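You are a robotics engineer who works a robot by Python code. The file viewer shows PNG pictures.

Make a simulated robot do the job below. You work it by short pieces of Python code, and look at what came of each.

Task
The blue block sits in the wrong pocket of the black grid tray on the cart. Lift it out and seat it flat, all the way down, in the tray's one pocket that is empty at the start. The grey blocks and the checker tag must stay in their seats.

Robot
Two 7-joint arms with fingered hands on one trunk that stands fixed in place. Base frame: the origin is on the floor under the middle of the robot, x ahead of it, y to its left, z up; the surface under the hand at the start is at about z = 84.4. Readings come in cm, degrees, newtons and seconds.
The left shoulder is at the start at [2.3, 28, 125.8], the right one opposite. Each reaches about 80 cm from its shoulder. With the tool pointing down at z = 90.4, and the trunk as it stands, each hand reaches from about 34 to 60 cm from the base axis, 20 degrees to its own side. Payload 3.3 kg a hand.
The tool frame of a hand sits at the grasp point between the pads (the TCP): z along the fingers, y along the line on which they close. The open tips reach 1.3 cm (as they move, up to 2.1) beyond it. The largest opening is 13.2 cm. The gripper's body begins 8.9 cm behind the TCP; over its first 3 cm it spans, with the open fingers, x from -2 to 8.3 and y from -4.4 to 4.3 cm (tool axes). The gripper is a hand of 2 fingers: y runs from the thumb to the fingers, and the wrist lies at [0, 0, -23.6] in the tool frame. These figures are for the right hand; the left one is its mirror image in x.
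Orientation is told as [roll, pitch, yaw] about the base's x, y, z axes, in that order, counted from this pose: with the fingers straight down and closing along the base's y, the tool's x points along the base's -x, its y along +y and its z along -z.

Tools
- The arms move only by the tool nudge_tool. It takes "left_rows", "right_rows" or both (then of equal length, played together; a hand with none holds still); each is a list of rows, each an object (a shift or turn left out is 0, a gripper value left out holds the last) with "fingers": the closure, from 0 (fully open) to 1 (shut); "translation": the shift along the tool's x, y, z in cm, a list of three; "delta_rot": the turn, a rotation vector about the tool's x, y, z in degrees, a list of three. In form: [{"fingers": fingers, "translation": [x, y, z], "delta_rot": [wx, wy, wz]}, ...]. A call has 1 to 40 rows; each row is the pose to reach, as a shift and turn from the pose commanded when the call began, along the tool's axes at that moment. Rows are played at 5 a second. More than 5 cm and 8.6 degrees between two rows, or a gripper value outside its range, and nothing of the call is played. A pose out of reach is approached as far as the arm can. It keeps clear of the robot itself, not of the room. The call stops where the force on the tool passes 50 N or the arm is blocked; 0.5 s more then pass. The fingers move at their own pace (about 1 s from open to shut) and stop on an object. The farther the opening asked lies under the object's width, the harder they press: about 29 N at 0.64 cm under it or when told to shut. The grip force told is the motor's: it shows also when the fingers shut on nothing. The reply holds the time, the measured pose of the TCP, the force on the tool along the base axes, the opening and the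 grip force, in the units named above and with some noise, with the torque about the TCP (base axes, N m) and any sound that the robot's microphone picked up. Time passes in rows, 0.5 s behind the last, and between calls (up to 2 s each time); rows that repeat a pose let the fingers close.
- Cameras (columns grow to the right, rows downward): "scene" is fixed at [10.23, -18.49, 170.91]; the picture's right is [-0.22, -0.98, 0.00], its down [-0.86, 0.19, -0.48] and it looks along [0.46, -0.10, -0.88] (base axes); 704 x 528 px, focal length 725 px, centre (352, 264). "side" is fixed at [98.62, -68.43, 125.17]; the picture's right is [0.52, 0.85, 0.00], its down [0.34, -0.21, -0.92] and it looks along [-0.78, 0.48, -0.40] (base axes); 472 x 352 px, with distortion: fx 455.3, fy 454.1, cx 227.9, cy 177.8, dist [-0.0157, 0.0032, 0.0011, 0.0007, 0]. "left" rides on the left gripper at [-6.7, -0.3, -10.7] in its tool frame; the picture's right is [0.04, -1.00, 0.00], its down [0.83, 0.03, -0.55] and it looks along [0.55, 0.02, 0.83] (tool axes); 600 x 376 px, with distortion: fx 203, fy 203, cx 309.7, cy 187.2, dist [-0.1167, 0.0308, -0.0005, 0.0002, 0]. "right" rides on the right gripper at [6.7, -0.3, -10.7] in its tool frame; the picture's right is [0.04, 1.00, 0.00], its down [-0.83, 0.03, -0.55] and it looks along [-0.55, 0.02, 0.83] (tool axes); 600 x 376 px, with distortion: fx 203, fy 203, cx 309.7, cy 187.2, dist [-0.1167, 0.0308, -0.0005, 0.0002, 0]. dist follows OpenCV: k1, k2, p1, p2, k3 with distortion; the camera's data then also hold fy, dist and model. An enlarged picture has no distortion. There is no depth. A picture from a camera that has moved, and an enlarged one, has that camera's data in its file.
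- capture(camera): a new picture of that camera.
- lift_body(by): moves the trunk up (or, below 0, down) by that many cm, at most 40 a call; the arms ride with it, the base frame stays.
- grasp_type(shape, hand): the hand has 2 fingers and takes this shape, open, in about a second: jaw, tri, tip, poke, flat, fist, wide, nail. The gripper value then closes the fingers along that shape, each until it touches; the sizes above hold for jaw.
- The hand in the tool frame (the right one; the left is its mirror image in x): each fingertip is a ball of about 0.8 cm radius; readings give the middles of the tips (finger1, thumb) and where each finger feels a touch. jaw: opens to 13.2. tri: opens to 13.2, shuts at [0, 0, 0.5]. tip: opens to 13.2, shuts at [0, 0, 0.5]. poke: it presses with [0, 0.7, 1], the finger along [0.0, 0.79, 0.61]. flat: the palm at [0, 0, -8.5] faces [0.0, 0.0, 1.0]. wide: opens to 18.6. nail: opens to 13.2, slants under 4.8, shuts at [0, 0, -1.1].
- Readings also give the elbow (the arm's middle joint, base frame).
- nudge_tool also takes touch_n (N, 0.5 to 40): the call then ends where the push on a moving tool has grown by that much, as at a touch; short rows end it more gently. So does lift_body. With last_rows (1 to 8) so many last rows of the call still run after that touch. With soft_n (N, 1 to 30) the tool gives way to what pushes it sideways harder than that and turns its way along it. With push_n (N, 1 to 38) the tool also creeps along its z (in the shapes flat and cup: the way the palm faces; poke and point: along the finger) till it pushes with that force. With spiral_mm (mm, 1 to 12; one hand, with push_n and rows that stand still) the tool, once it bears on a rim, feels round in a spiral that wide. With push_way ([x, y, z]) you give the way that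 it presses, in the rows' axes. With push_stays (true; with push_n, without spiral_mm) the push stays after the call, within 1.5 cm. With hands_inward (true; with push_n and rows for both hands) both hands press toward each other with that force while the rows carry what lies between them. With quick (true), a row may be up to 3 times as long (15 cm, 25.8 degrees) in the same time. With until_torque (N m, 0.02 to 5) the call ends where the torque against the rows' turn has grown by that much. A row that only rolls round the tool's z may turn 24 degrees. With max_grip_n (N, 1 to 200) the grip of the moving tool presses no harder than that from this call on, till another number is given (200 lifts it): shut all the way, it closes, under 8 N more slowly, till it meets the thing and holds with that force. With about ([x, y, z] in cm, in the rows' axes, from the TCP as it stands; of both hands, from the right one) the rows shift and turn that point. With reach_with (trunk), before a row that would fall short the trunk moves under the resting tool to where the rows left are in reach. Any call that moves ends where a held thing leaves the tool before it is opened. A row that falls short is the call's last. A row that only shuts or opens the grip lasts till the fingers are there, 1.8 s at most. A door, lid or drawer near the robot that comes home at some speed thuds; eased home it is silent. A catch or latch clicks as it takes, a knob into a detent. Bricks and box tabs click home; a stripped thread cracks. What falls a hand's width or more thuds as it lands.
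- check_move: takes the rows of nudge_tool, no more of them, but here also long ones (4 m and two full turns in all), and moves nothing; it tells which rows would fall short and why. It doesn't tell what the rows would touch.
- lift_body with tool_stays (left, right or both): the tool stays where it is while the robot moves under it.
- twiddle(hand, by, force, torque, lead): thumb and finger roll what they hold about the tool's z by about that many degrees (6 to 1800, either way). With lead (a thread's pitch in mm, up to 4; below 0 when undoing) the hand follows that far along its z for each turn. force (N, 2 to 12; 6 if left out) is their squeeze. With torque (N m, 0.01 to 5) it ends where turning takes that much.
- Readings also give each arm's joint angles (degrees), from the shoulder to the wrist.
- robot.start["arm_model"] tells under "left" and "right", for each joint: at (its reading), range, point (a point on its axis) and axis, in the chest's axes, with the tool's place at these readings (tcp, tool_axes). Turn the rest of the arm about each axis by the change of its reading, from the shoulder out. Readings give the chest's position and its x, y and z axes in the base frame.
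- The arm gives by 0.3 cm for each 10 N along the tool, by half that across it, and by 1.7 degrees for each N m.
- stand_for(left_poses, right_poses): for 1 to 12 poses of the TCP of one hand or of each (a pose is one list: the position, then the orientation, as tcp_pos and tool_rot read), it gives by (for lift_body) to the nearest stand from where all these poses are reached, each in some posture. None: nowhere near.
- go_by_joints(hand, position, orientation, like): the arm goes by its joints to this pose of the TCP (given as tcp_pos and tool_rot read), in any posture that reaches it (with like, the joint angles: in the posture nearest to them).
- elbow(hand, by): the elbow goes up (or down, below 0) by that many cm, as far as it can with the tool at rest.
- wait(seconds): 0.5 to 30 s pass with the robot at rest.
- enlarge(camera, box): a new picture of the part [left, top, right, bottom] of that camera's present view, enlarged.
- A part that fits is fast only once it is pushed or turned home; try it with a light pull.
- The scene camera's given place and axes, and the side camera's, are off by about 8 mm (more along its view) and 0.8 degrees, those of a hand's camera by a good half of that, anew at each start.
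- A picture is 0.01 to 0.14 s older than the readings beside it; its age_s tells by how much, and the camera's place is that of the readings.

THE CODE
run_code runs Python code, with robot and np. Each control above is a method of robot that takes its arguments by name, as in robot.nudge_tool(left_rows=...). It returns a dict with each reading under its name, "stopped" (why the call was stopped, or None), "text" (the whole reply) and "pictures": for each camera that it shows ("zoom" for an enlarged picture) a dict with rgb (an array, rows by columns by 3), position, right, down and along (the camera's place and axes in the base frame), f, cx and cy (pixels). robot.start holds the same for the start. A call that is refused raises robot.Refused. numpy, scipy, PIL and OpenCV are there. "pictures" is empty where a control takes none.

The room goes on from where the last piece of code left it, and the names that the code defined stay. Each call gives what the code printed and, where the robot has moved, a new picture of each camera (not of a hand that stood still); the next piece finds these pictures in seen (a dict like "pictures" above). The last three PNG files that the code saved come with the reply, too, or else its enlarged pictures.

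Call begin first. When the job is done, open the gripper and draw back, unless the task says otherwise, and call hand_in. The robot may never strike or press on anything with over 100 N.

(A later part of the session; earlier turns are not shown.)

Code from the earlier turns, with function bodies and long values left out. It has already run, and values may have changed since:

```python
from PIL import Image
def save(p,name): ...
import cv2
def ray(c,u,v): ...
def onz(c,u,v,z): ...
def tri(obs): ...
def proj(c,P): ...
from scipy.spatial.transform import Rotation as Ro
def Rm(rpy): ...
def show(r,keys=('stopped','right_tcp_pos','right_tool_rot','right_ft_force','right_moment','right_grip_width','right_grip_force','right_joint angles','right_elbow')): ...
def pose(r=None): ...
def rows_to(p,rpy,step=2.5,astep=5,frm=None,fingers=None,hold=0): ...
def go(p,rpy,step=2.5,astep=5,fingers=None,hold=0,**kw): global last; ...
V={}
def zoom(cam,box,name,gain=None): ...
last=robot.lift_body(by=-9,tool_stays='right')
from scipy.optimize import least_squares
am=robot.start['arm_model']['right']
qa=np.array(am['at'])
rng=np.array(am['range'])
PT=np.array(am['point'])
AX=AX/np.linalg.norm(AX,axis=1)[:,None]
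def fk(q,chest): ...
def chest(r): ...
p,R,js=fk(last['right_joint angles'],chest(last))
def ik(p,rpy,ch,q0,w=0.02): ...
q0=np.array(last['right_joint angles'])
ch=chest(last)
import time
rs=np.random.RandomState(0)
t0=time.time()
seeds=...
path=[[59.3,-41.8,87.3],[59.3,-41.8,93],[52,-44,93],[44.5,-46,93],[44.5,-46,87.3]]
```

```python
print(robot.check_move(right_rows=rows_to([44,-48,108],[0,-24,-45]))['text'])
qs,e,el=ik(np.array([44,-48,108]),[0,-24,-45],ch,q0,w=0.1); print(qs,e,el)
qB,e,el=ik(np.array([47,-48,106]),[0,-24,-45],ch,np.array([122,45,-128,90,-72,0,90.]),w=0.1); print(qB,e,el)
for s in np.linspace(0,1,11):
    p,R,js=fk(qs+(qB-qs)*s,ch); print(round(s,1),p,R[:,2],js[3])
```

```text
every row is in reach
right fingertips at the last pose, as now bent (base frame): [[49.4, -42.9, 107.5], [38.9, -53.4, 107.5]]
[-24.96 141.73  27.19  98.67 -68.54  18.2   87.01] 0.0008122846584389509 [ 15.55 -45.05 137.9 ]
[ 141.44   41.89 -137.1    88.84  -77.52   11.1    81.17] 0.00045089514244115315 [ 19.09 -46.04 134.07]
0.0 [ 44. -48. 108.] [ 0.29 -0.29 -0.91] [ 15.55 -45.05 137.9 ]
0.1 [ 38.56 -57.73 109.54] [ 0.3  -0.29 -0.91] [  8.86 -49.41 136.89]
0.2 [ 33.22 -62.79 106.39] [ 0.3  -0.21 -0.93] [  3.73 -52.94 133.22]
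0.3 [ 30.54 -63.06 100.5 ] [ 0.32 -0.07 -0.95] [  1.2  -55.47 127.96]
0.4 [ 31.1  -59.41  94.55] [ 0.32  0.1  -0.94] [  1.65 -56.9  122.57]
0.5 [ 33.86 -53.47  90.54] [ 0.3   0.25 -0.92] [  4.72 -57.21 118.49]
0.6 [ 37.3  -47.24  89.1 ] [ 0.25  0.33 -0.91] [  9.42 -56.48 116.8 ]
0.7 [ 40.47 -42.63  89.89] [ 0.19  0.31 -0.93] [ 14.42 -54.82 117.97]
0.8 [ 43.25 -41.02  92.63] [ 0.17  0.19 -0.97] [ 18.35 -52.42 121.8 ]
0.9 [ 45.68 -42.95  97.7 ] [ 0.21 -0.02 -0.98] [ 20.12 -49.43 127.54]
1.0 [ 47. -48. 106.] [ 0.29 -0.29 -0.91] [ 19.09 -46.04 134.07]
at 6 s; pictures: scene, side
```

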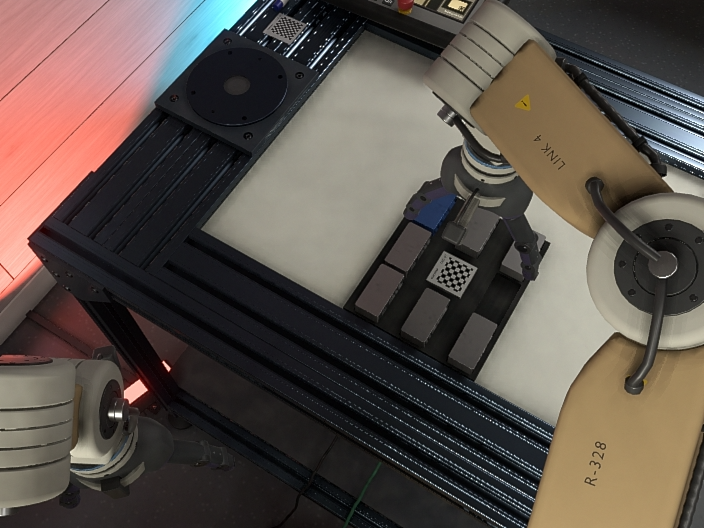

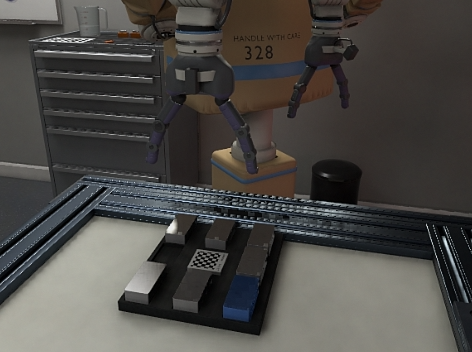

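```python
go([44,-48,108],[0,-24,-45])
last=robot.lift_body(by=12); show(last); print(last['chest position'],last['left_tcp_pos'])
```

```text
stopped=None | tcp_pos=[43.76, -47.96, 107.9] | tool_rot=[0.5, -24.0, -45.2] | ft_force=[0.6, -1.2, 0.8] | moment=[-0.03, 0.04, 0.03] | grip_width=13.17 | grip_force=0.0 | joint angles=[-25.8, 138.3, 33.8, 99.3, -75.0, 16.0, 86.0] | elbow=[15.39, -45.96, 136.75]
  >> right joints allow a turn about the tool's z of: [80.0, -260.0]
stopped=None | tcp_pos=[44.02, -47.92, 119.87] | tool_rot=[0.3, -23.9, -45.2] | ft_force=[0.6, -0.3, 1.0] | moment=[-0.01, 0.01, -0.05] | grip_width=13.17 | grip_force=0.1 | joint angles=[-24.5, 144.1, 24.0, 98.7, -65.5, 20.4, 88.0] | elbow=[14.7, -44.5, 150.51]
[0.65, -0.37, 129.32] [28.35, -2.95, 111.56]
at 9 s; pictures: scene, right, left, side
```

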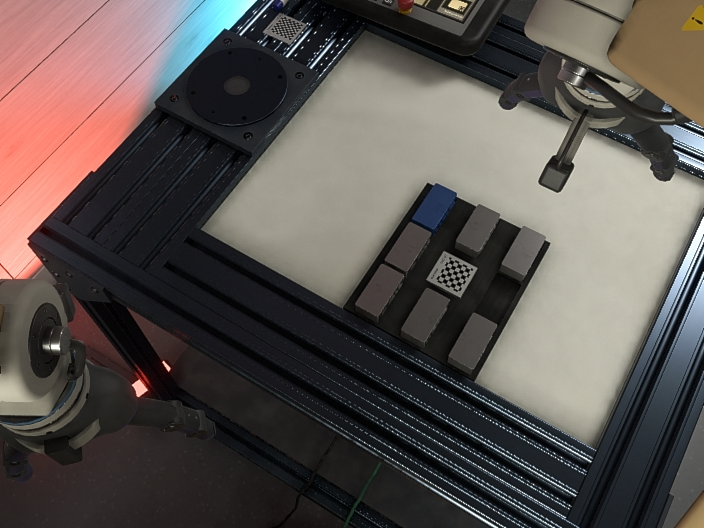

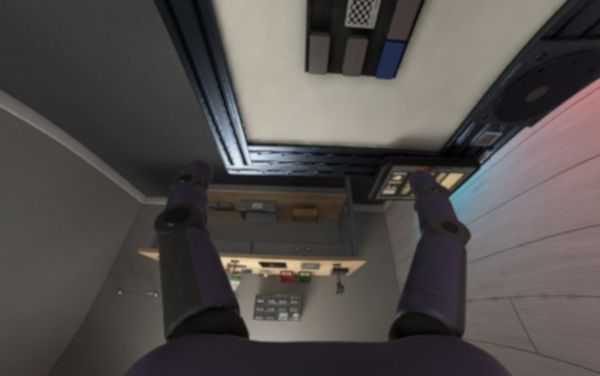

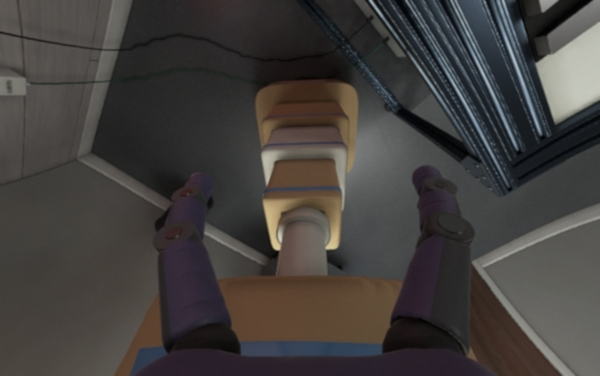

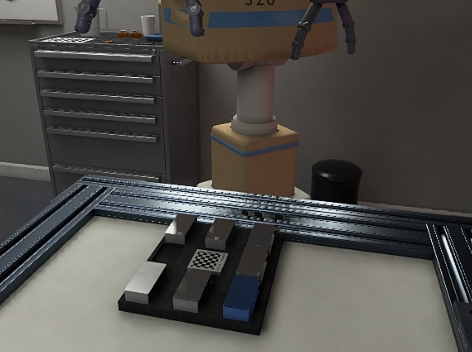

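```python
zoom('scene',[335,175,560,385],'ref_scene',0.6)
zoom('side',[105,205,295,345],'ref_side',0.6)
try:
    last=robot.go_by_joints(hand='right',position=[47,-48,117],orientation=[0,-24,-45],like=[140,42,-136,89,-77,10,81]); show(last); print(last['text'])
except robot.Refused as e: print('refused',e)
```

```text
stopped=None | tcp_pos=[46.91, -48.07, 116.92] | tool_rot=[-0.1, -23.9, -45.0] | ft_force=[0.1, 0.0, -0.1] | moment=[0.02, 0.0, -0.02] | grip_width=13.18 | grip_force=0.0 | joint angles=[140.1, 41.4, -138.4, 89.7, -76.1, 11.1, 82.3] | elbow=[18.62, -45.84, 146.0]
time_s: 14.2
left_tcp_pos: [28.32, -3.0, 111.66]
left_tool_rot: [0.2, 0.1, 0.0]
left_ft_force: [0.1, 0.3, 0.1]
left_moment: [0.0, -0.05, -0.01]
left_grip_width: 13.18
left_grip_force: 0.0
left_shape: jaw
left_fingertips: [[-0.06, 7.39, 0.5], [0.02, -7.49, 0.47]]
left_joint angles: [117.9, -14.4, -89.4, 89.1, -83.7, 26.6, -74.8]
left_elbow: [26.45, 17.57, 142.27]
right_tcp_pos: [46.91, -48.07, 116.92]
right_tool_rot: [-0.1, -23.9, -45.0]
right_ft_force: [0.1, 0.0, -0.1]
right_moment: [0.02, 0.0, -0.02]
right_grip_width: 13.18
right_grip_force: 0.0
right_shape: jaw
right_fingertips: [[0.01, 7.49, 0.54], [0.07, -7.4, 0.45]]
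right_joint angles: [140.1, 41.4, -138.4, 89.7, -76.1, 11.1, 82.3]
right_elbow: [18.62, -45.84, 146.0]
trunk travel left (down, up): [-57.7, 18.4]
chest position: [0.67, -0.31, 129.58]
chest axes: [[0.9999, 0.0, -0.0105], [0.0, 1.0, 0.0022], [0.0105, -0.0022, 0.9999]]
at 14 s; pictures: scene, right, side, ref_scene.png, ref_side.png
```

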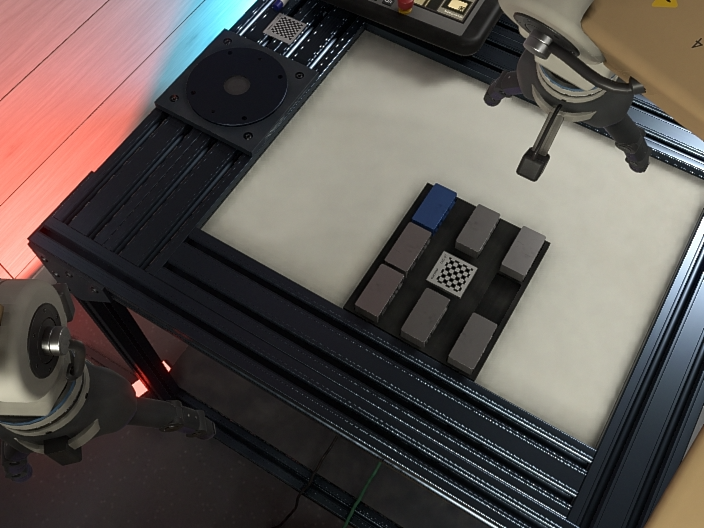

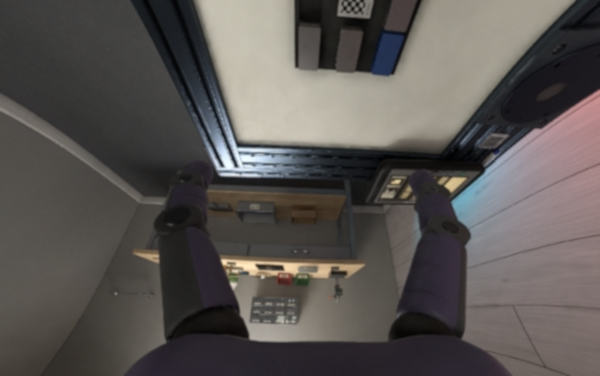

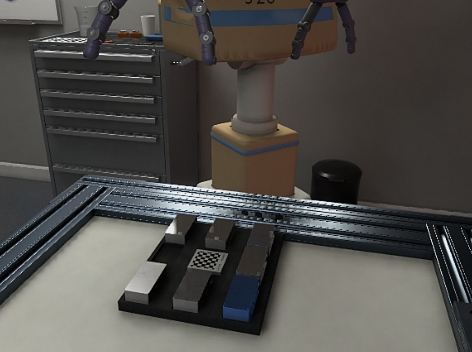

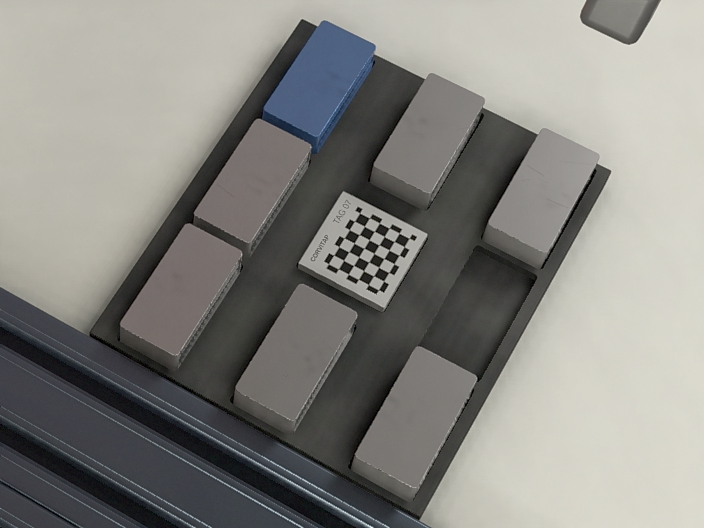

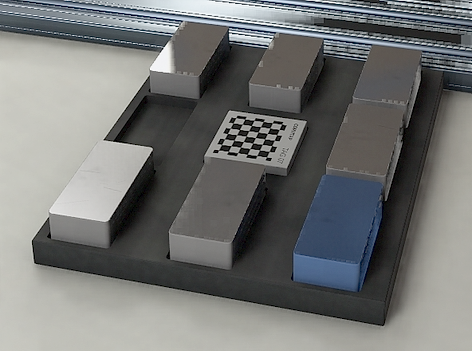

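```python
last=robot.lift_body(by=-12); show(last); print(last['chest position'],last['left_tcp_pos'])
print(robot.check_move(right_rows=rows_to([46,-40,98],[0,-24,-45]))['text'])
go([46,-40,98],[0,-24,-45],hold=2)
```

```text
stopped=None | tcp_pos=[46.99, -47.89, 105.08] | tool_rot=[-0.2, -23.8, -45.1] | ft_force=[0.0, -0.4, 0.7] | moment=[0.0, -0.04, 0.04] | grip_width=13.18 | grip_force=0.0 | joint angles=[136.5, 45.5, -127.1, 89.5, -84.2, 5.8, 80.7] | elbow=[19.5, -46.96, 132.13]
[1.13, -0.23, 117.92] [28.22, -2.9, 99.65]
every row is in reach
right fingertips at the last pose, as now bent (base frame): [[51.4, -35.0, 97.5], [40.9, -45.5, 97.4]]
stopped=None | tcp_pos=[46.06, -40.25, 97.83] | tool_rot=[0.6, -24.2, -44.9] | ft_force=[-0.2, 0.4, -0.4] | moment=[0.03, -0.03, 0.04] | grip_width=13.18 | grip_force=0.1 | joint angles=[131.0, 38.7, -130.5, 105.5, -74.8, 1.2, 104.2] | elbow=[22.57, -44.34, 131.45]
  >> right joints allow a turn about the tool's z of: [70.0, -280.0]
at 18 s; pictures: scene, right, left, side
```

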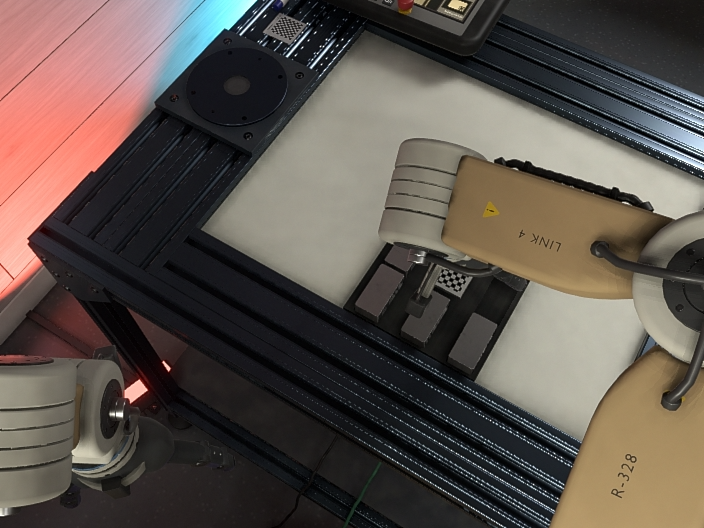

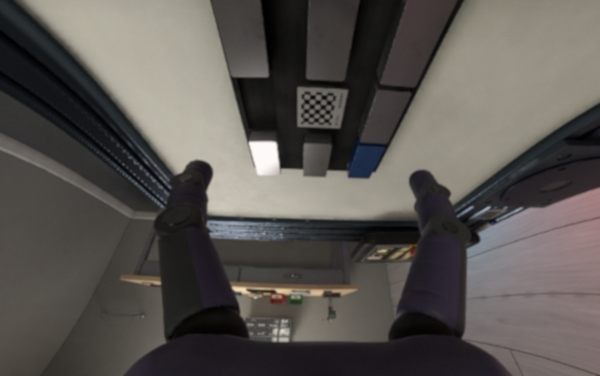

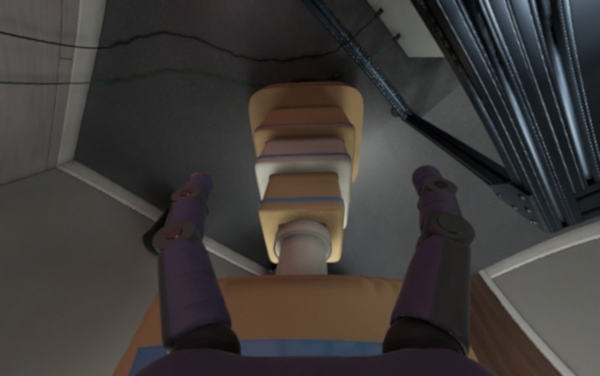

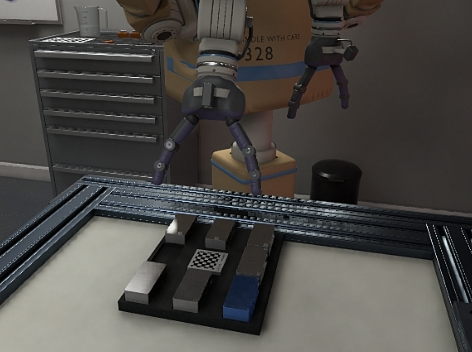

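```python
TAG=np.array([49.35,-41.3,87.2])
def box_for(c,P,m=6):
    uv=proj(c,np.array(P)); a=uv.min(0)-m;b=uv.max(0)+m
    H,W=c['rgb'].shape[:2]
    return [max(0,a[0]),max(0,a[1]),min(W,b[0]),min(H,b[1])]
def corners(p):
    g=cv2.cvtColor(p['rgb'],cv2.COLOR_RGB2GRAY)
    ok,c=cv2.findChessboardCornersSB(g,(6,7),flags=cv2.CALIB_CB_EXHAUSTIVE|cv2.CALIB_CB_ACCURACY|cv2.CALIB_CB_NORMALIZE_IMAGE)
    if not ok:
        ok,c=cv2.findChessboardCorners(g,(6,7))
        if ok: c=cv2.cornerSubPix(g,c,(5,5),(-1,-1),(3,50,1e-3))
    return c.reshape(-1,2) if ok else None
def tagshot(name):
    c=robot.capture(camera='right')['pictures']['right']
    p=zoom('right',box_for(c,[TAG+d for d in ([3.8,0,0],[-3.8,0,0],[0,3.8,0],[0,-3.8,0])]),name)
    p['cn']=corners(p); print(name,p['cn'] is not None,p['f']); return p
p=tagshot('t1')
V['a1']['cn']=corners(V['a1']); print(V['a1']['cn'] is not None)
print(repr(p['right']),p['right'].tolist(),p['position'].tolist())
r=robot.capture(camera='right'); print(r.keys())
```

```text
t1 True 1285.2
True
array([ 0.68,  0.74, -0.01]) [0.6778, 0.7353, -0.0093] [38.58, -33.04, 104.79]
dict_keys(['stopped', 'text', 'taken', 'pictures'])
at 18 s; pictures: t1.png
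```

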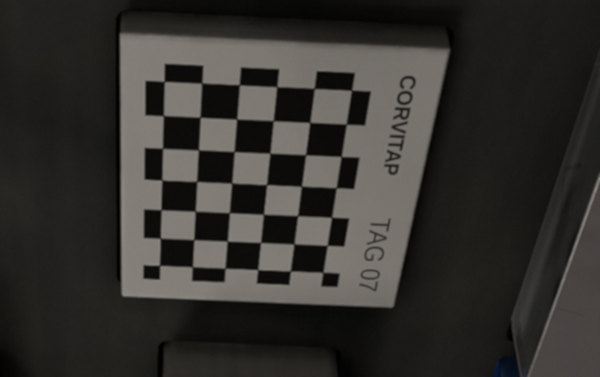

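```python
U=np.array([1,-1,0])/2**.5; Wd=np.array([1,1,0])/2**.5
BL=np.array([59.3,-41.8,88.2]); PK=TAG-6.7*Wd+[0,0,-1]
def rect(c,a,b,z=0): return [c+sa*a*U+sb*b*Wd+[0,0,zz] for sa in(-1,1) for sb in(-1,1) for zz in (0,z)]
def shots(i):
    c=robot.capture(camera='right')['pictures']['right']
    p=zoom('right',box_for(c,[TAG+d for d in ([3.8,0,0],[-3.8,0,0],[0,3.8,0],[0,-3.8,0])]),f't{i}'); p['cn']=corners(p)
    print(i,p['cn'] is not None)
    zoom('right',box_for(c,rect(BL,4.2,2.4,-2)),f'b{i}',0.6)
    zoom('right',box_for(c,rect(PK,4.4,2.4,1)),f'p{i}',0.5)
shots(1)
plist=[([43,-46,96],[0,-5,-45]),([47,-47,97],[0,0,-20]),([51,-41,97],[0,-8,-45]),([50,-41,97],[0,-10,-70])]
for i,(P,o) in enumerate(plist):
    t=robot.check_move(right_rows=rows_to(P,o))['text']; print(t.split('\n')[0])
    if not t.startswith('every'): print(t); continue
    go(P,o,hold=4); shots(i+2)
```

```text
1 True
every row is in reach
stopped=None | tcp_pos=[43.08, -45.75, 96.22] | tool_rot=[-0.3, -4.9, -45.1] | ft_force=[0.2, -0.4, 0.1] | moment=[-0.05, -0.01, 0.0] | grip_width=13.18 | grip_force=0.1 | joint angles=[130.7, 46.0, -136.6, 86.0, -74.5, 21.9, 78.1] | elbow=[20.54, -47.7, 129.36]
  >> right joints allow a turn about the tool's z of: [90.0, -250.0]
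2 True
every row is in reach
stopped=None | tcp_pos=[46.91, -47.0, 96.89] | tool_rot=[0.2, -0.1, -19.9] | ft_force=[-0.2, 0.1, -0.2] | moment=[0.01, 0.04, 0.03] | grip_width=13.18 | grip_force=0.0 | joint angles=[124.4, 33.8, -146.2, 60.5, -70.9, 40.5, 40.2] | elbow=[25.09, -42.9, 129.08]
  >> right joints allow a turn about the tool's z of: [140.0, -210.0]
3 True
every row is in reach
stopped=None | tcp_pos=[51.04, -41.04, 96.81] | tool_rot=[-0.3, -8.0, -45.1] | ft_force=[-0.1, 0.3, -0.3] | moment=[0.01, 0.0, 0.03] | grip_width=13.18 | grip_force=0.2 | joint angles=[120.3, 28.7, -132.4, 63.0, -74.5, 26.4, 75.3] | elbow=[26.95, -40.0, 128.41]
  >> right joints allow a turn about the tool's z of: [100.0, -250.0]
4 True
every row is in reach
stopped=None | tcp_pos=[50.02, -41.0, 97.13] | tool_rot=[-0.1, -9.9, -69.9] | ft_force=[0.3, -0.9, 0.0] | moment=[0.01, 0.01, 0.02] | grip_width=13.18 | grip_force=0.0 | joint angles=[120.0, 27.0, -130.4, 63.1, -79.8, 24.1, 99.7] | elbow=[27.17, -39.03, 128.37]
  >> right joints allow a turn about the tool's z of: [70.0, -280.0]
5 True
at 26 s; pictures: scene, right, side, t5.png, b5.png, p5.png
```

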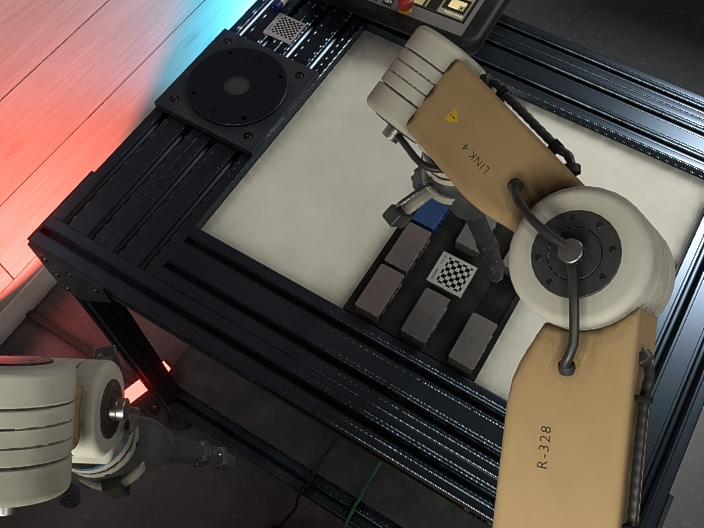

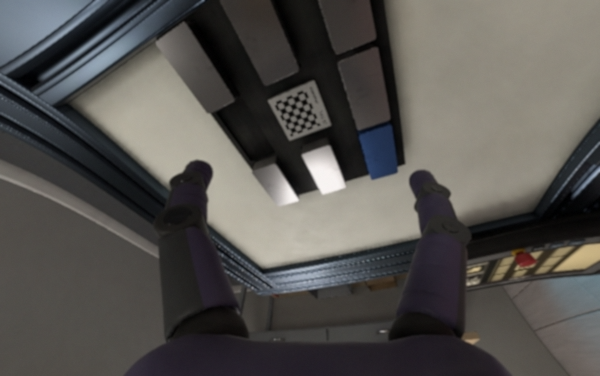

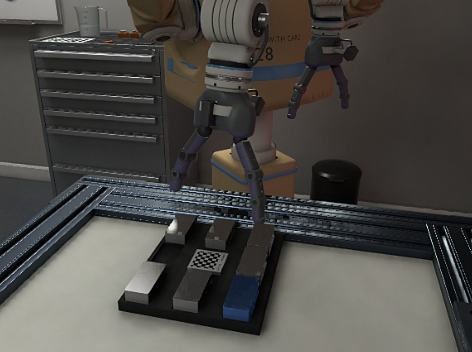

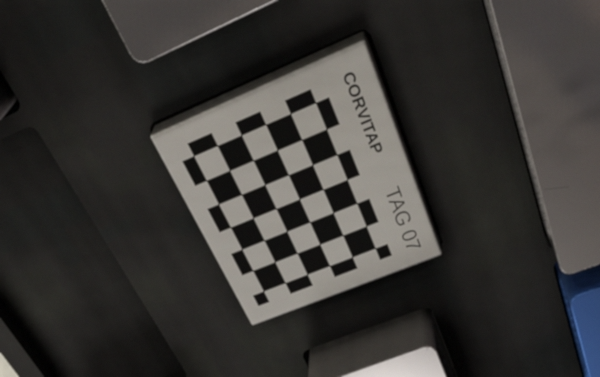

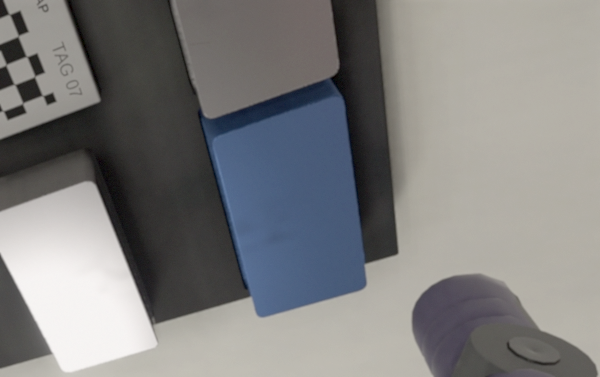

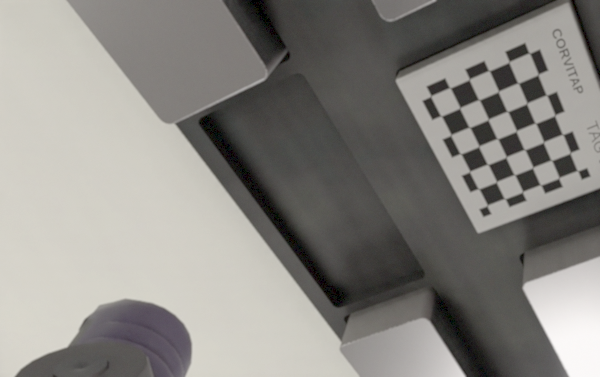

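```python
def fix(c,x):
    # x: 6 params in camera axes (shift cm, rotvec deg)
    Rc=np.array([c['right'],c['down'],c['along']]).T
    u,s,vt=np.linalg.svd(Rc);Rc=u@vt
    Rn=Rc@Ro.from_rotvec(x[3:6],degrees=True).as_matrix()
    d=dict(c);d['position']=np.array(c['position'])+Rc@x[:3];d['right'],d['down'],d['along']=Rn.T
    return d
G=np.array([[i-3,j-2.5] for i in range(7) for j in range(6)],float)
def order(p):
    P=np.array([onz(p,*uv,87.2) for uv in p['cn']]); P-=P.mean(0)
    g=np.c_[P@U,P@Wd]; s=np.abs(g[:,0]).max()/3
    idx=[np.argmin(np.linalg.norm(g/s-a,axis=1)) for a in G]; assert len(set(idx))==42
    return p['cn'][idx]
def calib(names,x0=None):
    obs=[order(V[n]) for n in names]
    def tagpts(x):
        a=np.radians(x[9]);u=np.array([np.cos(a),np.sin(a),0]);w=np.array([-np.sin(a),np.cos(a),0])
        return x[6:9]+G[:,:1]*x[10]*u+G[:,1:]*x[11]*w
    def f(x):
        P=tagpts(x);res=[]
        for k,(n,o) in enumerate(zip(names,obs)):
            e=x[12+6*k:18+6*k]
            res+= [((proj(fix(fix(V[n],x[:6]),e),P)-o)/0.4).ravel(), e[:3]/0.02, e[3:]/0.05]
        res+=[x[:3]/0.4,x[3:6]/0.5]
        return np.concatenate(res)
    x0=np.r_[np.zeros(6),TAG,-45,.5,.5,np.zeros(6*len(names))]
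    s=least_squares(f,x0); J=s.jac; sd=np.sqrt(np.diag(np.linalg.inv(J.T@J)))
    np.set_printoptions(precision=3)
    print('cam',s.x[:6],sd[:6]);print('tag',s.x[6:12],sd[6:12]);print('rms',np.sqrt((s.fun**2).mean()));print(s.x[12:].reshape(-1,6))
    return s.x
names=['a1','t1','t2','t3','t4','t5']
X=calib(names)
```

```text
cam [ 0.024  0.398 -0.352  0.293  0.271 -0.009] [0.069 0.076 0.094 0.098 0.124 0.136]
tag [ 48.979 -41.625  86.782 -44.998   0.584   0.581] [0.047 0.048 0.085 0.171 0.002 0.002]
rms 0.7485009398048219
[[ 0.011 -0.039  0.003  0.119  0.027  0.013]
 [-0.031 -0.01  -0.011 -0.016 -0.035 -0.07 ]
 [ 0.021  0.018  0.008 -0.038  0.011  0.024]
 [-0.014  0.006 -0.004 -0.008 -0.03   0.008]
 [ 0.018 -0.003  0.023 -0.006  0.048  0.009]
 [-0.005  0.028 -0.019 -0.049 -0.018  0.014]]
at 26 s; pictures: none, as the robot has not moved
```

```python
def cam(n):
    c=fix(V[n],X[:6])
    key='a1' if n[0]=='a' else 't'+n[1:]
    if key in names:
        k=names.index(key); c=fix(c,X[12+6*k:18+6*k])
    return c
O=np.array([X[6],X[7],0])
def T(u,w,z): return O+np.multiply.outer(u,U)+np.multiply.outer(w,Wd)+np.multiply.outer(z,[0,0,1.])
def toT(P): P=np.array(P)-O; return np.array([P@U,P@Wd,P[...,2]]).T
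def ortho(c,u0,u1,w0,w1,z,s=50,g=0.5,grid=True):
    uu,ww=np.meshgrid(np.arange(u0,u1,1/s),np.arange(w0,w1,1/s),indexing='ij')
    uv=proj(c,T(uu.ravel(),ww.ravel(),np.full(uu.size,z))).astype(np.float32)
    im=cv2.remap(c['rgb'],uv[:,0].reshape(uu.shape)-0.0,uv[:,1].reshape(uu.shape)-0.0,cv2.INTER_CUBIC)
    im=(255*(im/255.)**g).astype(np.uint8).copy()
    if grid:
        for u in np.arange(np.ceil(u0),u1):
            y=int(round((u-u0)*s)); cv2.line(im,(0,y),(8,y),(255,255,0),1); cv2.putText(im,f'{u:.0f}',(9,y+4),0,0.35,(255,255,0),1)
        for w in np.arange(np.ceil(w0),w1):
            x=int(round((w-w0)*s)); cv2.line(im,(x,0),(x,8),(255,255,0),1); cv2.putText(im,f'{w:.0f}',(x-5,20),0,0.35,(255,255,0),1)
    return im
Image.fromarray(np.hstack([ortho(cam(n),3,12,4.5,9.5,87.8) for n in ['a2','b1','b2','b3','b4','b5']])).save('ob.png')
Image.fromarray(np.hstack([ortho(cam(n),-4.5,4.5,-9,-4,85.9,g=0.4) for n in ['a1','p1','p2','p3','p4','p5']])).save('op.png')
```

```text
at 26 s; pictures: ob.png, op.png
```

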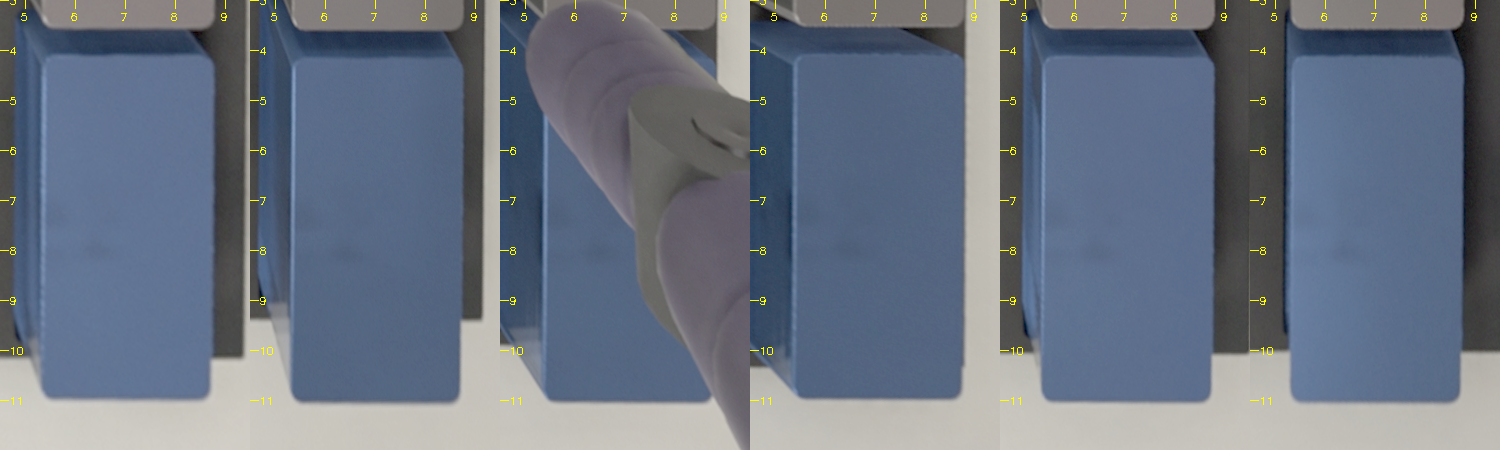

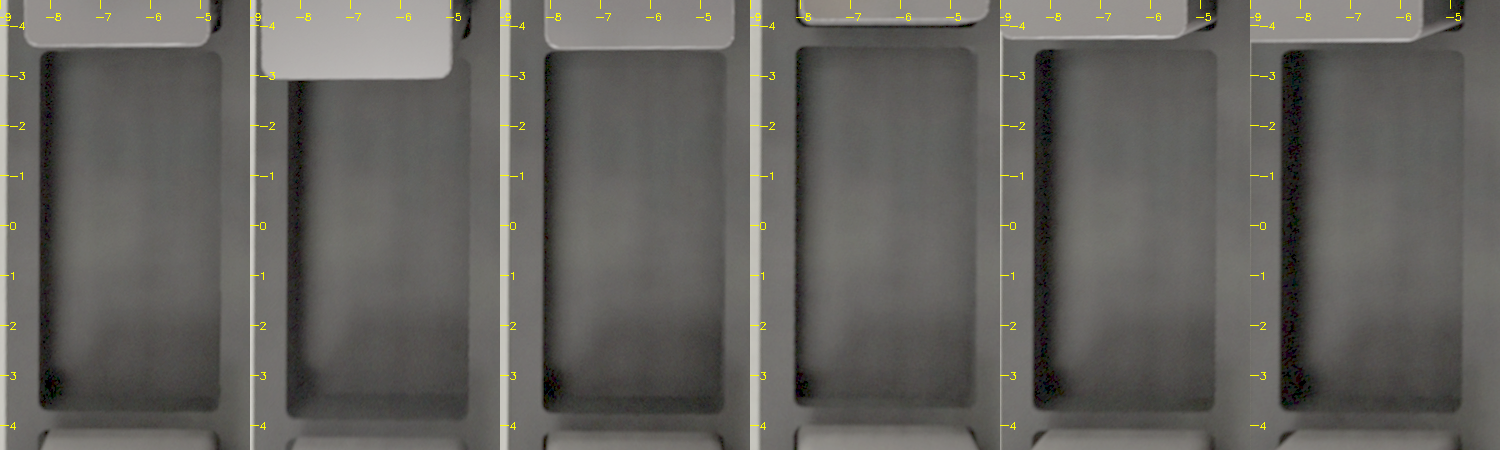

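```python
from scipy.ndimage import map_coordinates, gaussian_filter, gaussian_filter1d
def edge_pts(c,A,B,nrm,rng_=0.25,n=8,chan=None,sign=0):
    # A,B 3D ends; nrm 3D normal; returns pixel pts of strongest gradient
    im=c['rgb'].astype(float); g=np.log(im.mean(2)+8) if chan is None else chan(im)
    out=[];off=np.arange(-rng_,rng_,0.005)
    for k in range(n):
        prof=0
        ts=(k+np.linspace(0.05,0.95,15))/n
        for t in ts:
            uv=proj(c,A+(B-A)*t+off[:,None]*nrm); prof=prof+map_coordinates(g,[uv[:,1],uv[:,0]],order=1,mode='nearest')
        d=gaussian_filter1d(prof/15,6,order=1)
        d=np.abs(d) if sign==0 else d*sign
        i=np.argmax(d[8:-8])+8
        out.append(proj(c,A+(B-A)*ts.mean()+off[i]*nrm)[0])
    return out
def fitrect(views,u,w,L,Wi,z,chan=None,signs=(0,0,0,0),r=0.2,fixz=False):
    obs=[]
    for n,sides in views:
        c=cam(n) if isinstance(n,str) else n
        for s in sides:
            if s<2: sg=(-1,1)[s];A=T(u+sg*L/2,w-Wi/2+.5,z);B=T(u+sg*L/2,w+Wi/2-.5,z);N=U*sg;k=3
            else: sg=(-1,1)[s-2];A=T(u-L/2+.5,w+sg*Wi/2,z);B=T(u+L/2-.5,w+sg*Wi/2,z);N=Wd*sg;k=6
            for uv in edge_pts(c,A,B,N,r,k,chan,signs[s]): obs.append((c,s,uv))
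    def f(x):
        res=[];a=np.radians(x[4])
        for c,s,uv in obs:
            p=toT(onz(c,*uv,x[5]))[:2]-x[:2]; p=np.array([[np.cos(a),np.sin(a)],[-np.sin(a),np.cos(a)]])@p
            res.append(p[0]-(-1,1)[s]*x[2]/2 if s<2 else p[1]-(-1,1)[s-2]*x[3]/2)
        return np.r_[res,(x[5]-z)*(10 if fixz else 0)]
    s=least_squares(f,[u,w,L,Wi,0,z],loss='soft_l1',f_scale=0.02)
    print('u,w,L,W,yaw,z',s.x,'mad',np.median(np.abs(s.fun)).round(3)); return s.x
pk=fitrect([('a1',[0,1,2,3]),('p1',[1]),('p2',[1,2,3]),('p3',[0,1,2,3]),('p4',[0,1,2,3]),('p5',[0,1,2,3])],0,-6.25,7.1,3.55,86.3,signs=(1,1,1,1))
bl=fitrect([('a2',[1,3]),('b1',[1,3]),('b3',[1,3]),('b4',[1,3]),('b5',[1,2,3])]+[(n,[0]) for n in ['a2','b1','b3','b4','b5']],7.55,7.05,6.9,3.4,87.8,r=0.15)
Image.fromarray(np.hstack([ortho(cam(n),-4.5,4.5,-9,-4,pk[5],g=0.4) for n in ['a1','p1','p2','p3','p4','p5']])).save('op.png')
Image.fromarray(np.hstack([ortho(cam('a0'),-12,12,-10,10,z,s=30,g=0.5) for z in (87.8,pk[5])])).save('oa.png')
```

```text
u,w,L,W,yaw,z [-0.063 -6.336  7.134  3.57  -0.311 86.336] mad 0.005
u,w,L,W,yaw,z [ 7.498  6.991  6.891  3.482 -0.184 87.875] mad 0.009
at 26 s; pictures: op.png, oa.png
```

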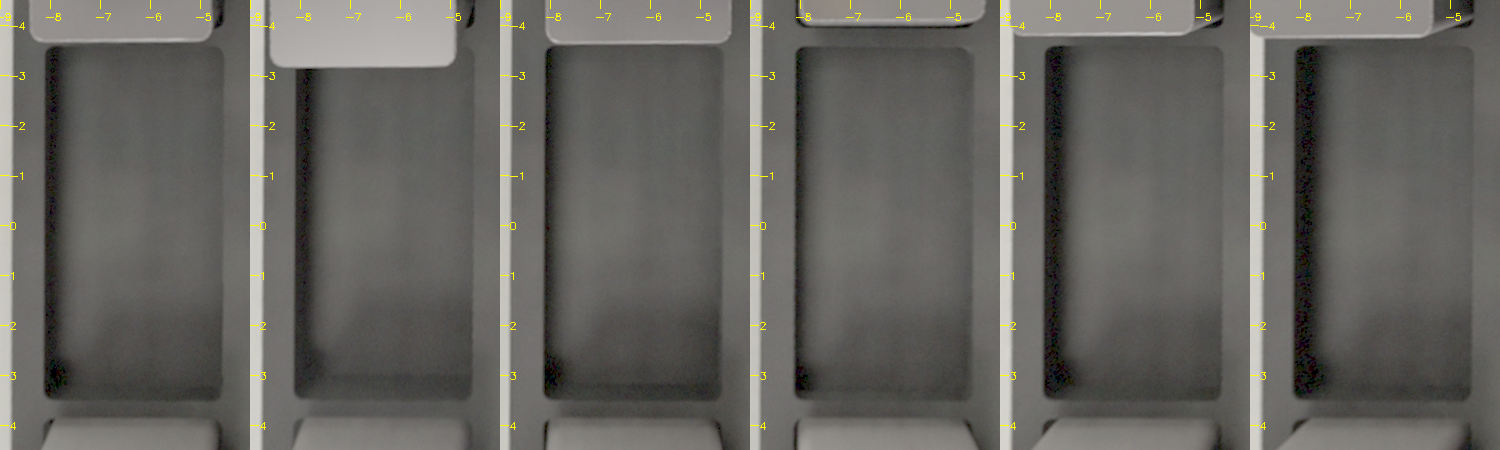

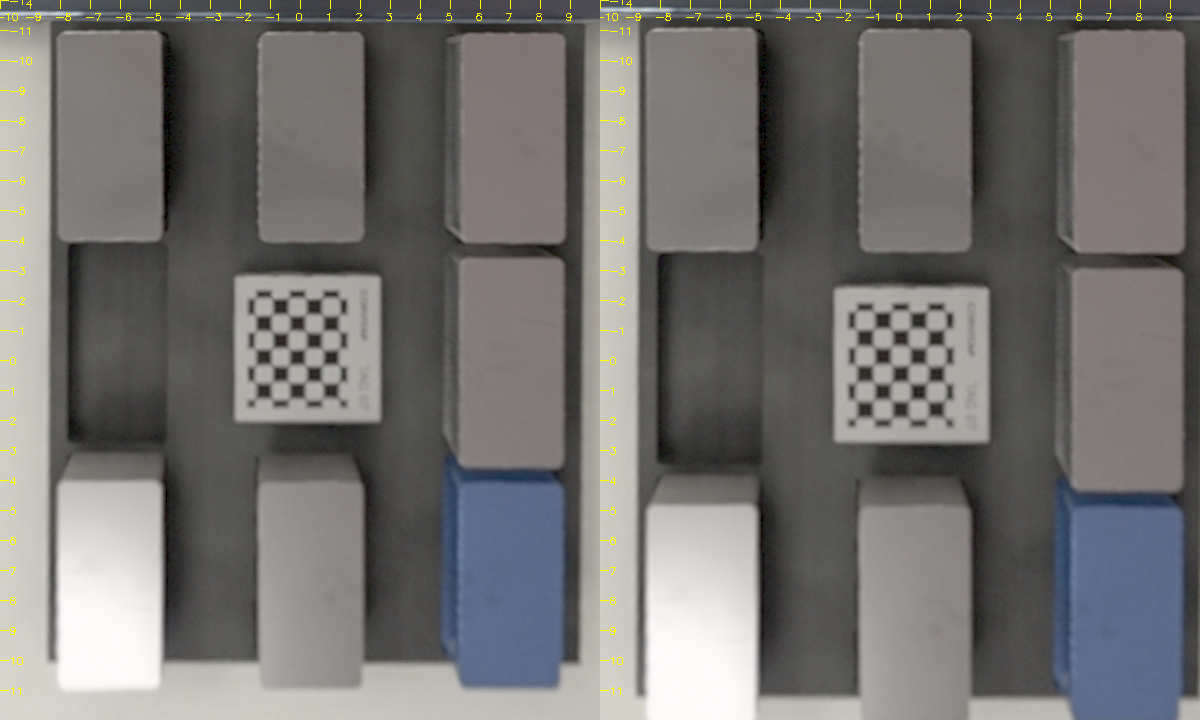

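```python
YAW=-45.2; PIT=-24
P=T(bl[0],bl[1],95.0)
print(robot.check_move(right_rows=rows_to(P,[0,PIT,YAW]))['text'])
go(P,[0,PIT,YAW],hold=2)
for f in (0.5,0.6,0.68,0.75,0.8,0.64):
    last=robot.nudge_tool(right_rows=[{'fingers':f}]*2); print(f,last['right_grip_width'],last['right_fingertips'])
show(last); print(last['chest position'])
zoom('side',[170,130,330,345],'s1',0.6)
```

```text
every row is in reach
right fingertips at the last pose, as now bent (base frame): [[64.5, -37.0, 94.6], [54.0, -47.4, 94.6]]
stopped=None | tcp_pos=[59.51, -42.34, 95.14] | tool_rot=[0.2, -24.1, -45.5] | ft_force=[1.0, -0.4, 0.0] | moment=[-0.02, 0.01, -0.02] | grip_width=13.18 | grip_force=0.0 | joint angles=[111.2, 19.0, -133.8, 48.1, -66.5, 14.7, 76.3] | elbow=[30.29, -35.41, 125.48]
  >> right joints allow a turn about the tool's z of: [120.0, -250.0]
0.5 6.59 [[0.01, 4.05, 0.51], [0.02, -4.17, 0.46]]
0.6 5.14 [[-0.03, 3.45, 0.52], [-0.07, -3.53, 0.49]]
0.68 4.25 [[0.0, 2.77, 0.49], [0.06, -2.88, 0.38]]
0.75 3.12 [[0.03, 2.38, 0.57], [0.05, -2.54, 0.51]]
0.8 2.67 [[-0.02, 2.05, 0.47], [0.05, -2.15, 0.47]]
0.64 4.63 [[-0.03, 3.16, 0.59], [0.02, -3.24, 0.48]]
stopped=None | tcp_pos=[59.46, -42.38, 95.16] | tool_rot=[0.2, -24.1, -45.4] | ft_force=[0.4, -0.3, -0.1] | moment=[-0.01, -0.02, 0.02] | grip_width=4.63 | grip_force=0.1 | joint angles=[111.3, 19.2, -133.7, 48.5, -66.5, 14.5, 76.4] | elbow=[29.92, -35.98, 125.27]
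[1.16, -0.15, 117.61]
at 35 s; pictures: scene, right, side, s1.png
```

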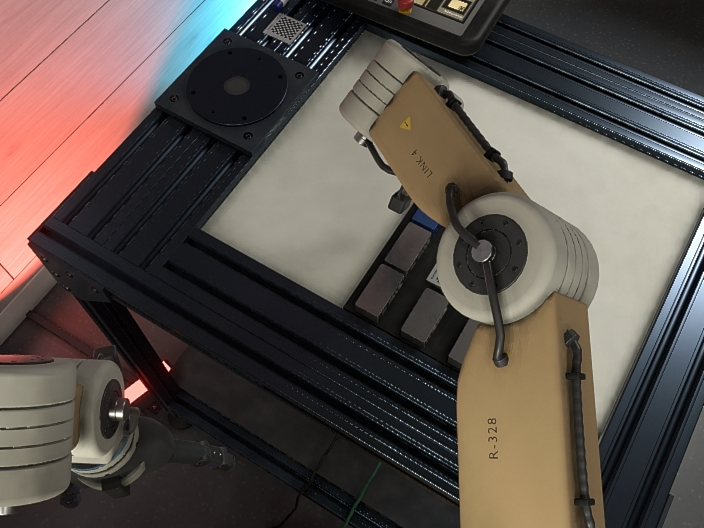

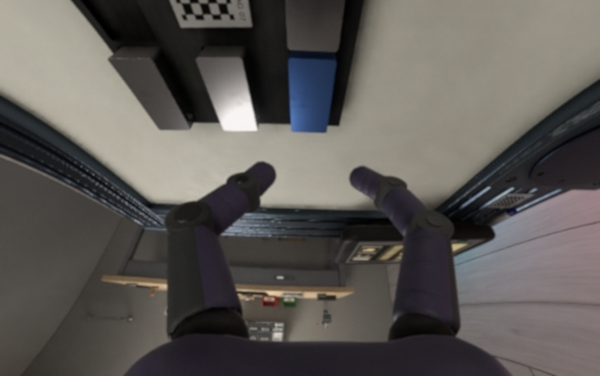

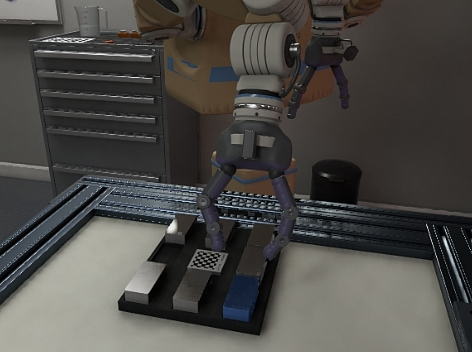

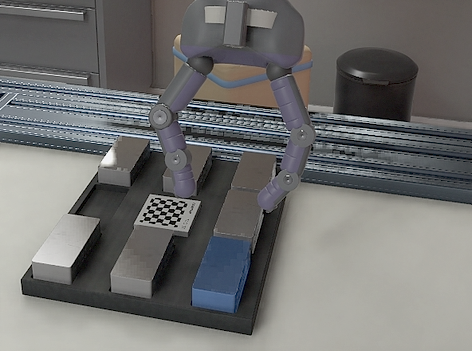

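```python
def tcp_for(u,w,zt,pit=PIT,yaw=YAW):
    return T(u,w,zt)-Rm([0,pit,yaw])@np.array([0.02,-0.05,0.5])
def tips(r=None):
    r=r or last; p,R=pose(r); return toT(np.array([p+R@np.array(t) for t in r['right_fingertips']]))
go(tcp_for(bl[0],bl[1],89.6),[0,PIT,YAW],step=1.0,hold=3)
go(tcp_for(bl[0],bl[1],89.4),[0,PIT,YAW],step=1.0,hold=3)
print(tips())
c=robot.capture(camera='right')['pictures']['right']
p=zoom('right',box_for(c,rect(T(bl[0],bl[1],87.87),4.2,3.6,2)),'b6',0.6)
fitrect([('b6',[0,1,2,3])],bl[0],bl[1],6.9,3.45,87.87,r=0.15,fixz=True)
zoom('side',[195,240,290,335],'s1',0.6)
```

```text
stopped=None | tcp_pos=[58.91, -41.49, 89.95] | tool_rot=[0.2, -23.9, -45.1] | ft_force=[-1.1, -0.3, -0.1] | moment=[0.01, -0.01, 0.04] | grip_width=4.63 | grip_force=0.1 | joint angles=[105.3, 21.9, -127.9, 52.5, -64.9, 6.0, 78.4] | elbow=[30.15, -36.77, 122.55]
  >> right joints allow a turn about the tool's z of: [120.0, -260.0]
stopped=None | tcp_pos=[59.07, -41.77, 89.94] | tool_rot=[-0.3, -24.1, -45.0] | ft_force=[-0.7, 1.9, -0.4] | moment=[0.01, 0.0, 0.0] | grip_width=4.63 | grip_force=0.1 | joint angles=[104.7, 21.0, -128.7, 50.0, -64.7, 7.0, 77.1] | elbow=[30.17, -36.46, 122.24]
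  >> right joints allow a turn about the tool's z of: [120.0, -260.0]
[[ 7.513 10.19  89.399]
 [ 7.408  3.791 89.509]]
u,w,L,W,yaw,z [ 7.546  7.097  6.893  3.443 -0.054 87.87 ] mad 0.001
at 38 s; pictures: scene, right, side, b6.png, s1.png
```

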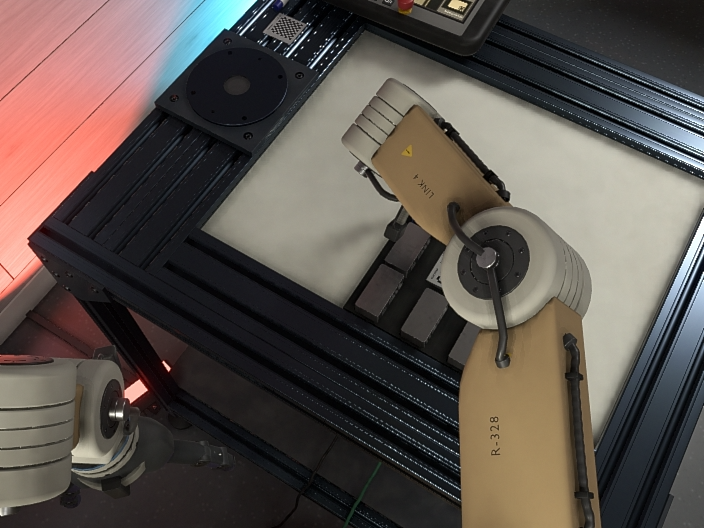

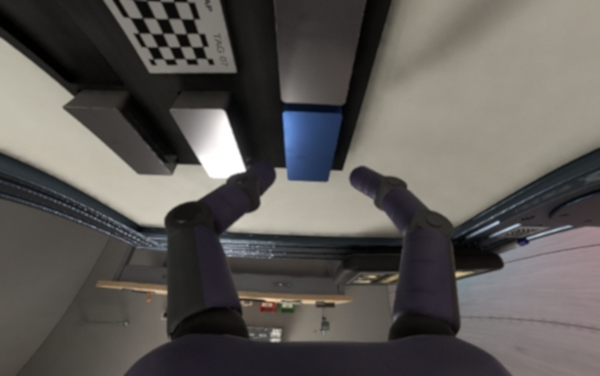

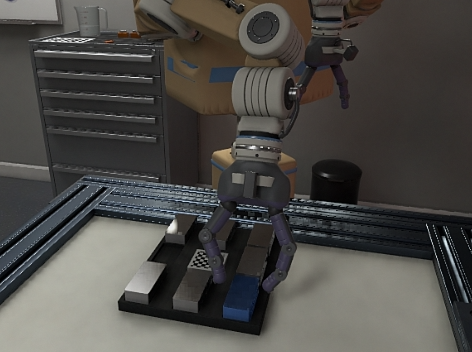

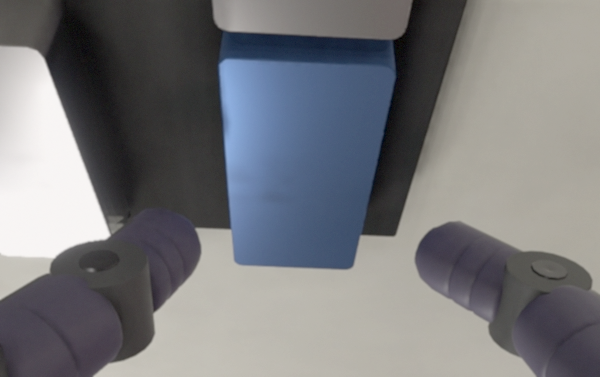

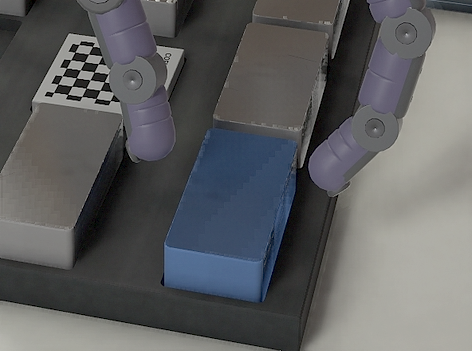

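```python
def overlay_tips(n):
    c=cam(n); im=(255*(c['rgb']/255.)**0.6).astype(np.uint8).copy()
    for t in tips():
        P=T(*t); uv=proj(c,P)[0]; r=0.8*c['f']/((P-c['position'])@c['along'])
        cv2.circle(im,tuple(int(round(a)) for a in uv),int(r),(255,255,0),1)
    Image.fromarray(im).save(n+'_o.png')
overlay_tips('b6')
go(tcp_for(7.53,7.05,88.0),[0,PIT,YAW],step=0.3,hold=2,touch_n=4); print(tips())
go(tcp_for(7.53,7.05,87.33),[0,PIT,YAW],step=0.12,hold=3,touch_n=3); print(tips(), last.get('right_mean force'))
zoom('side',[195,240,290,335],'s1',0.6)
```

```text
stopped=None | tcp_pos=[59.09, -41.92, 88.4] | tool_rot=[-0.2, -24.0, -45.5] | ft_force=[-0.3, -0.8, -0.1] | moment=[0.02, -0.04, -0.01] | grip_width=4.63 | grip_force=0.1 | joint angles=[102.4, 20.4, -128.7, 48.2, -63.6, 6.7, 77.3] | elbow=[30.56, -36.2, 120.66]
  >> right joints allow a turn about the tool's z of: [120.0, -260.0]
[[ 7.657 10.097 87.863]
 [ 7.502  3.698 87.964]]
stopped=None | tcp_pos=[59.13, -41.83, 87.81] | tool_rot=[0.1, -23.9, -45.3] | ft_force=[-0.7, 0.2, 0.8] | moment=[0.01, 0.01, 0.03] | grip_width=4.63 | grip_force=0.0 | joint angles=[101.7, 20.8, -128.3, 48.5, -62.6, 6.0, 77.4] | elbow=[30.56, -36.1, 120.9]
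  >> right joints allow a turn about the tool's z of: [360.0, -260.0]
[[ 7.603 10.193 87.288]
 [ 7.484  3.793 87.358]] [0.08, -0.55, -0.21]
at 42 s; pictures: scene, right, side, b6_o.png, s1.png
```

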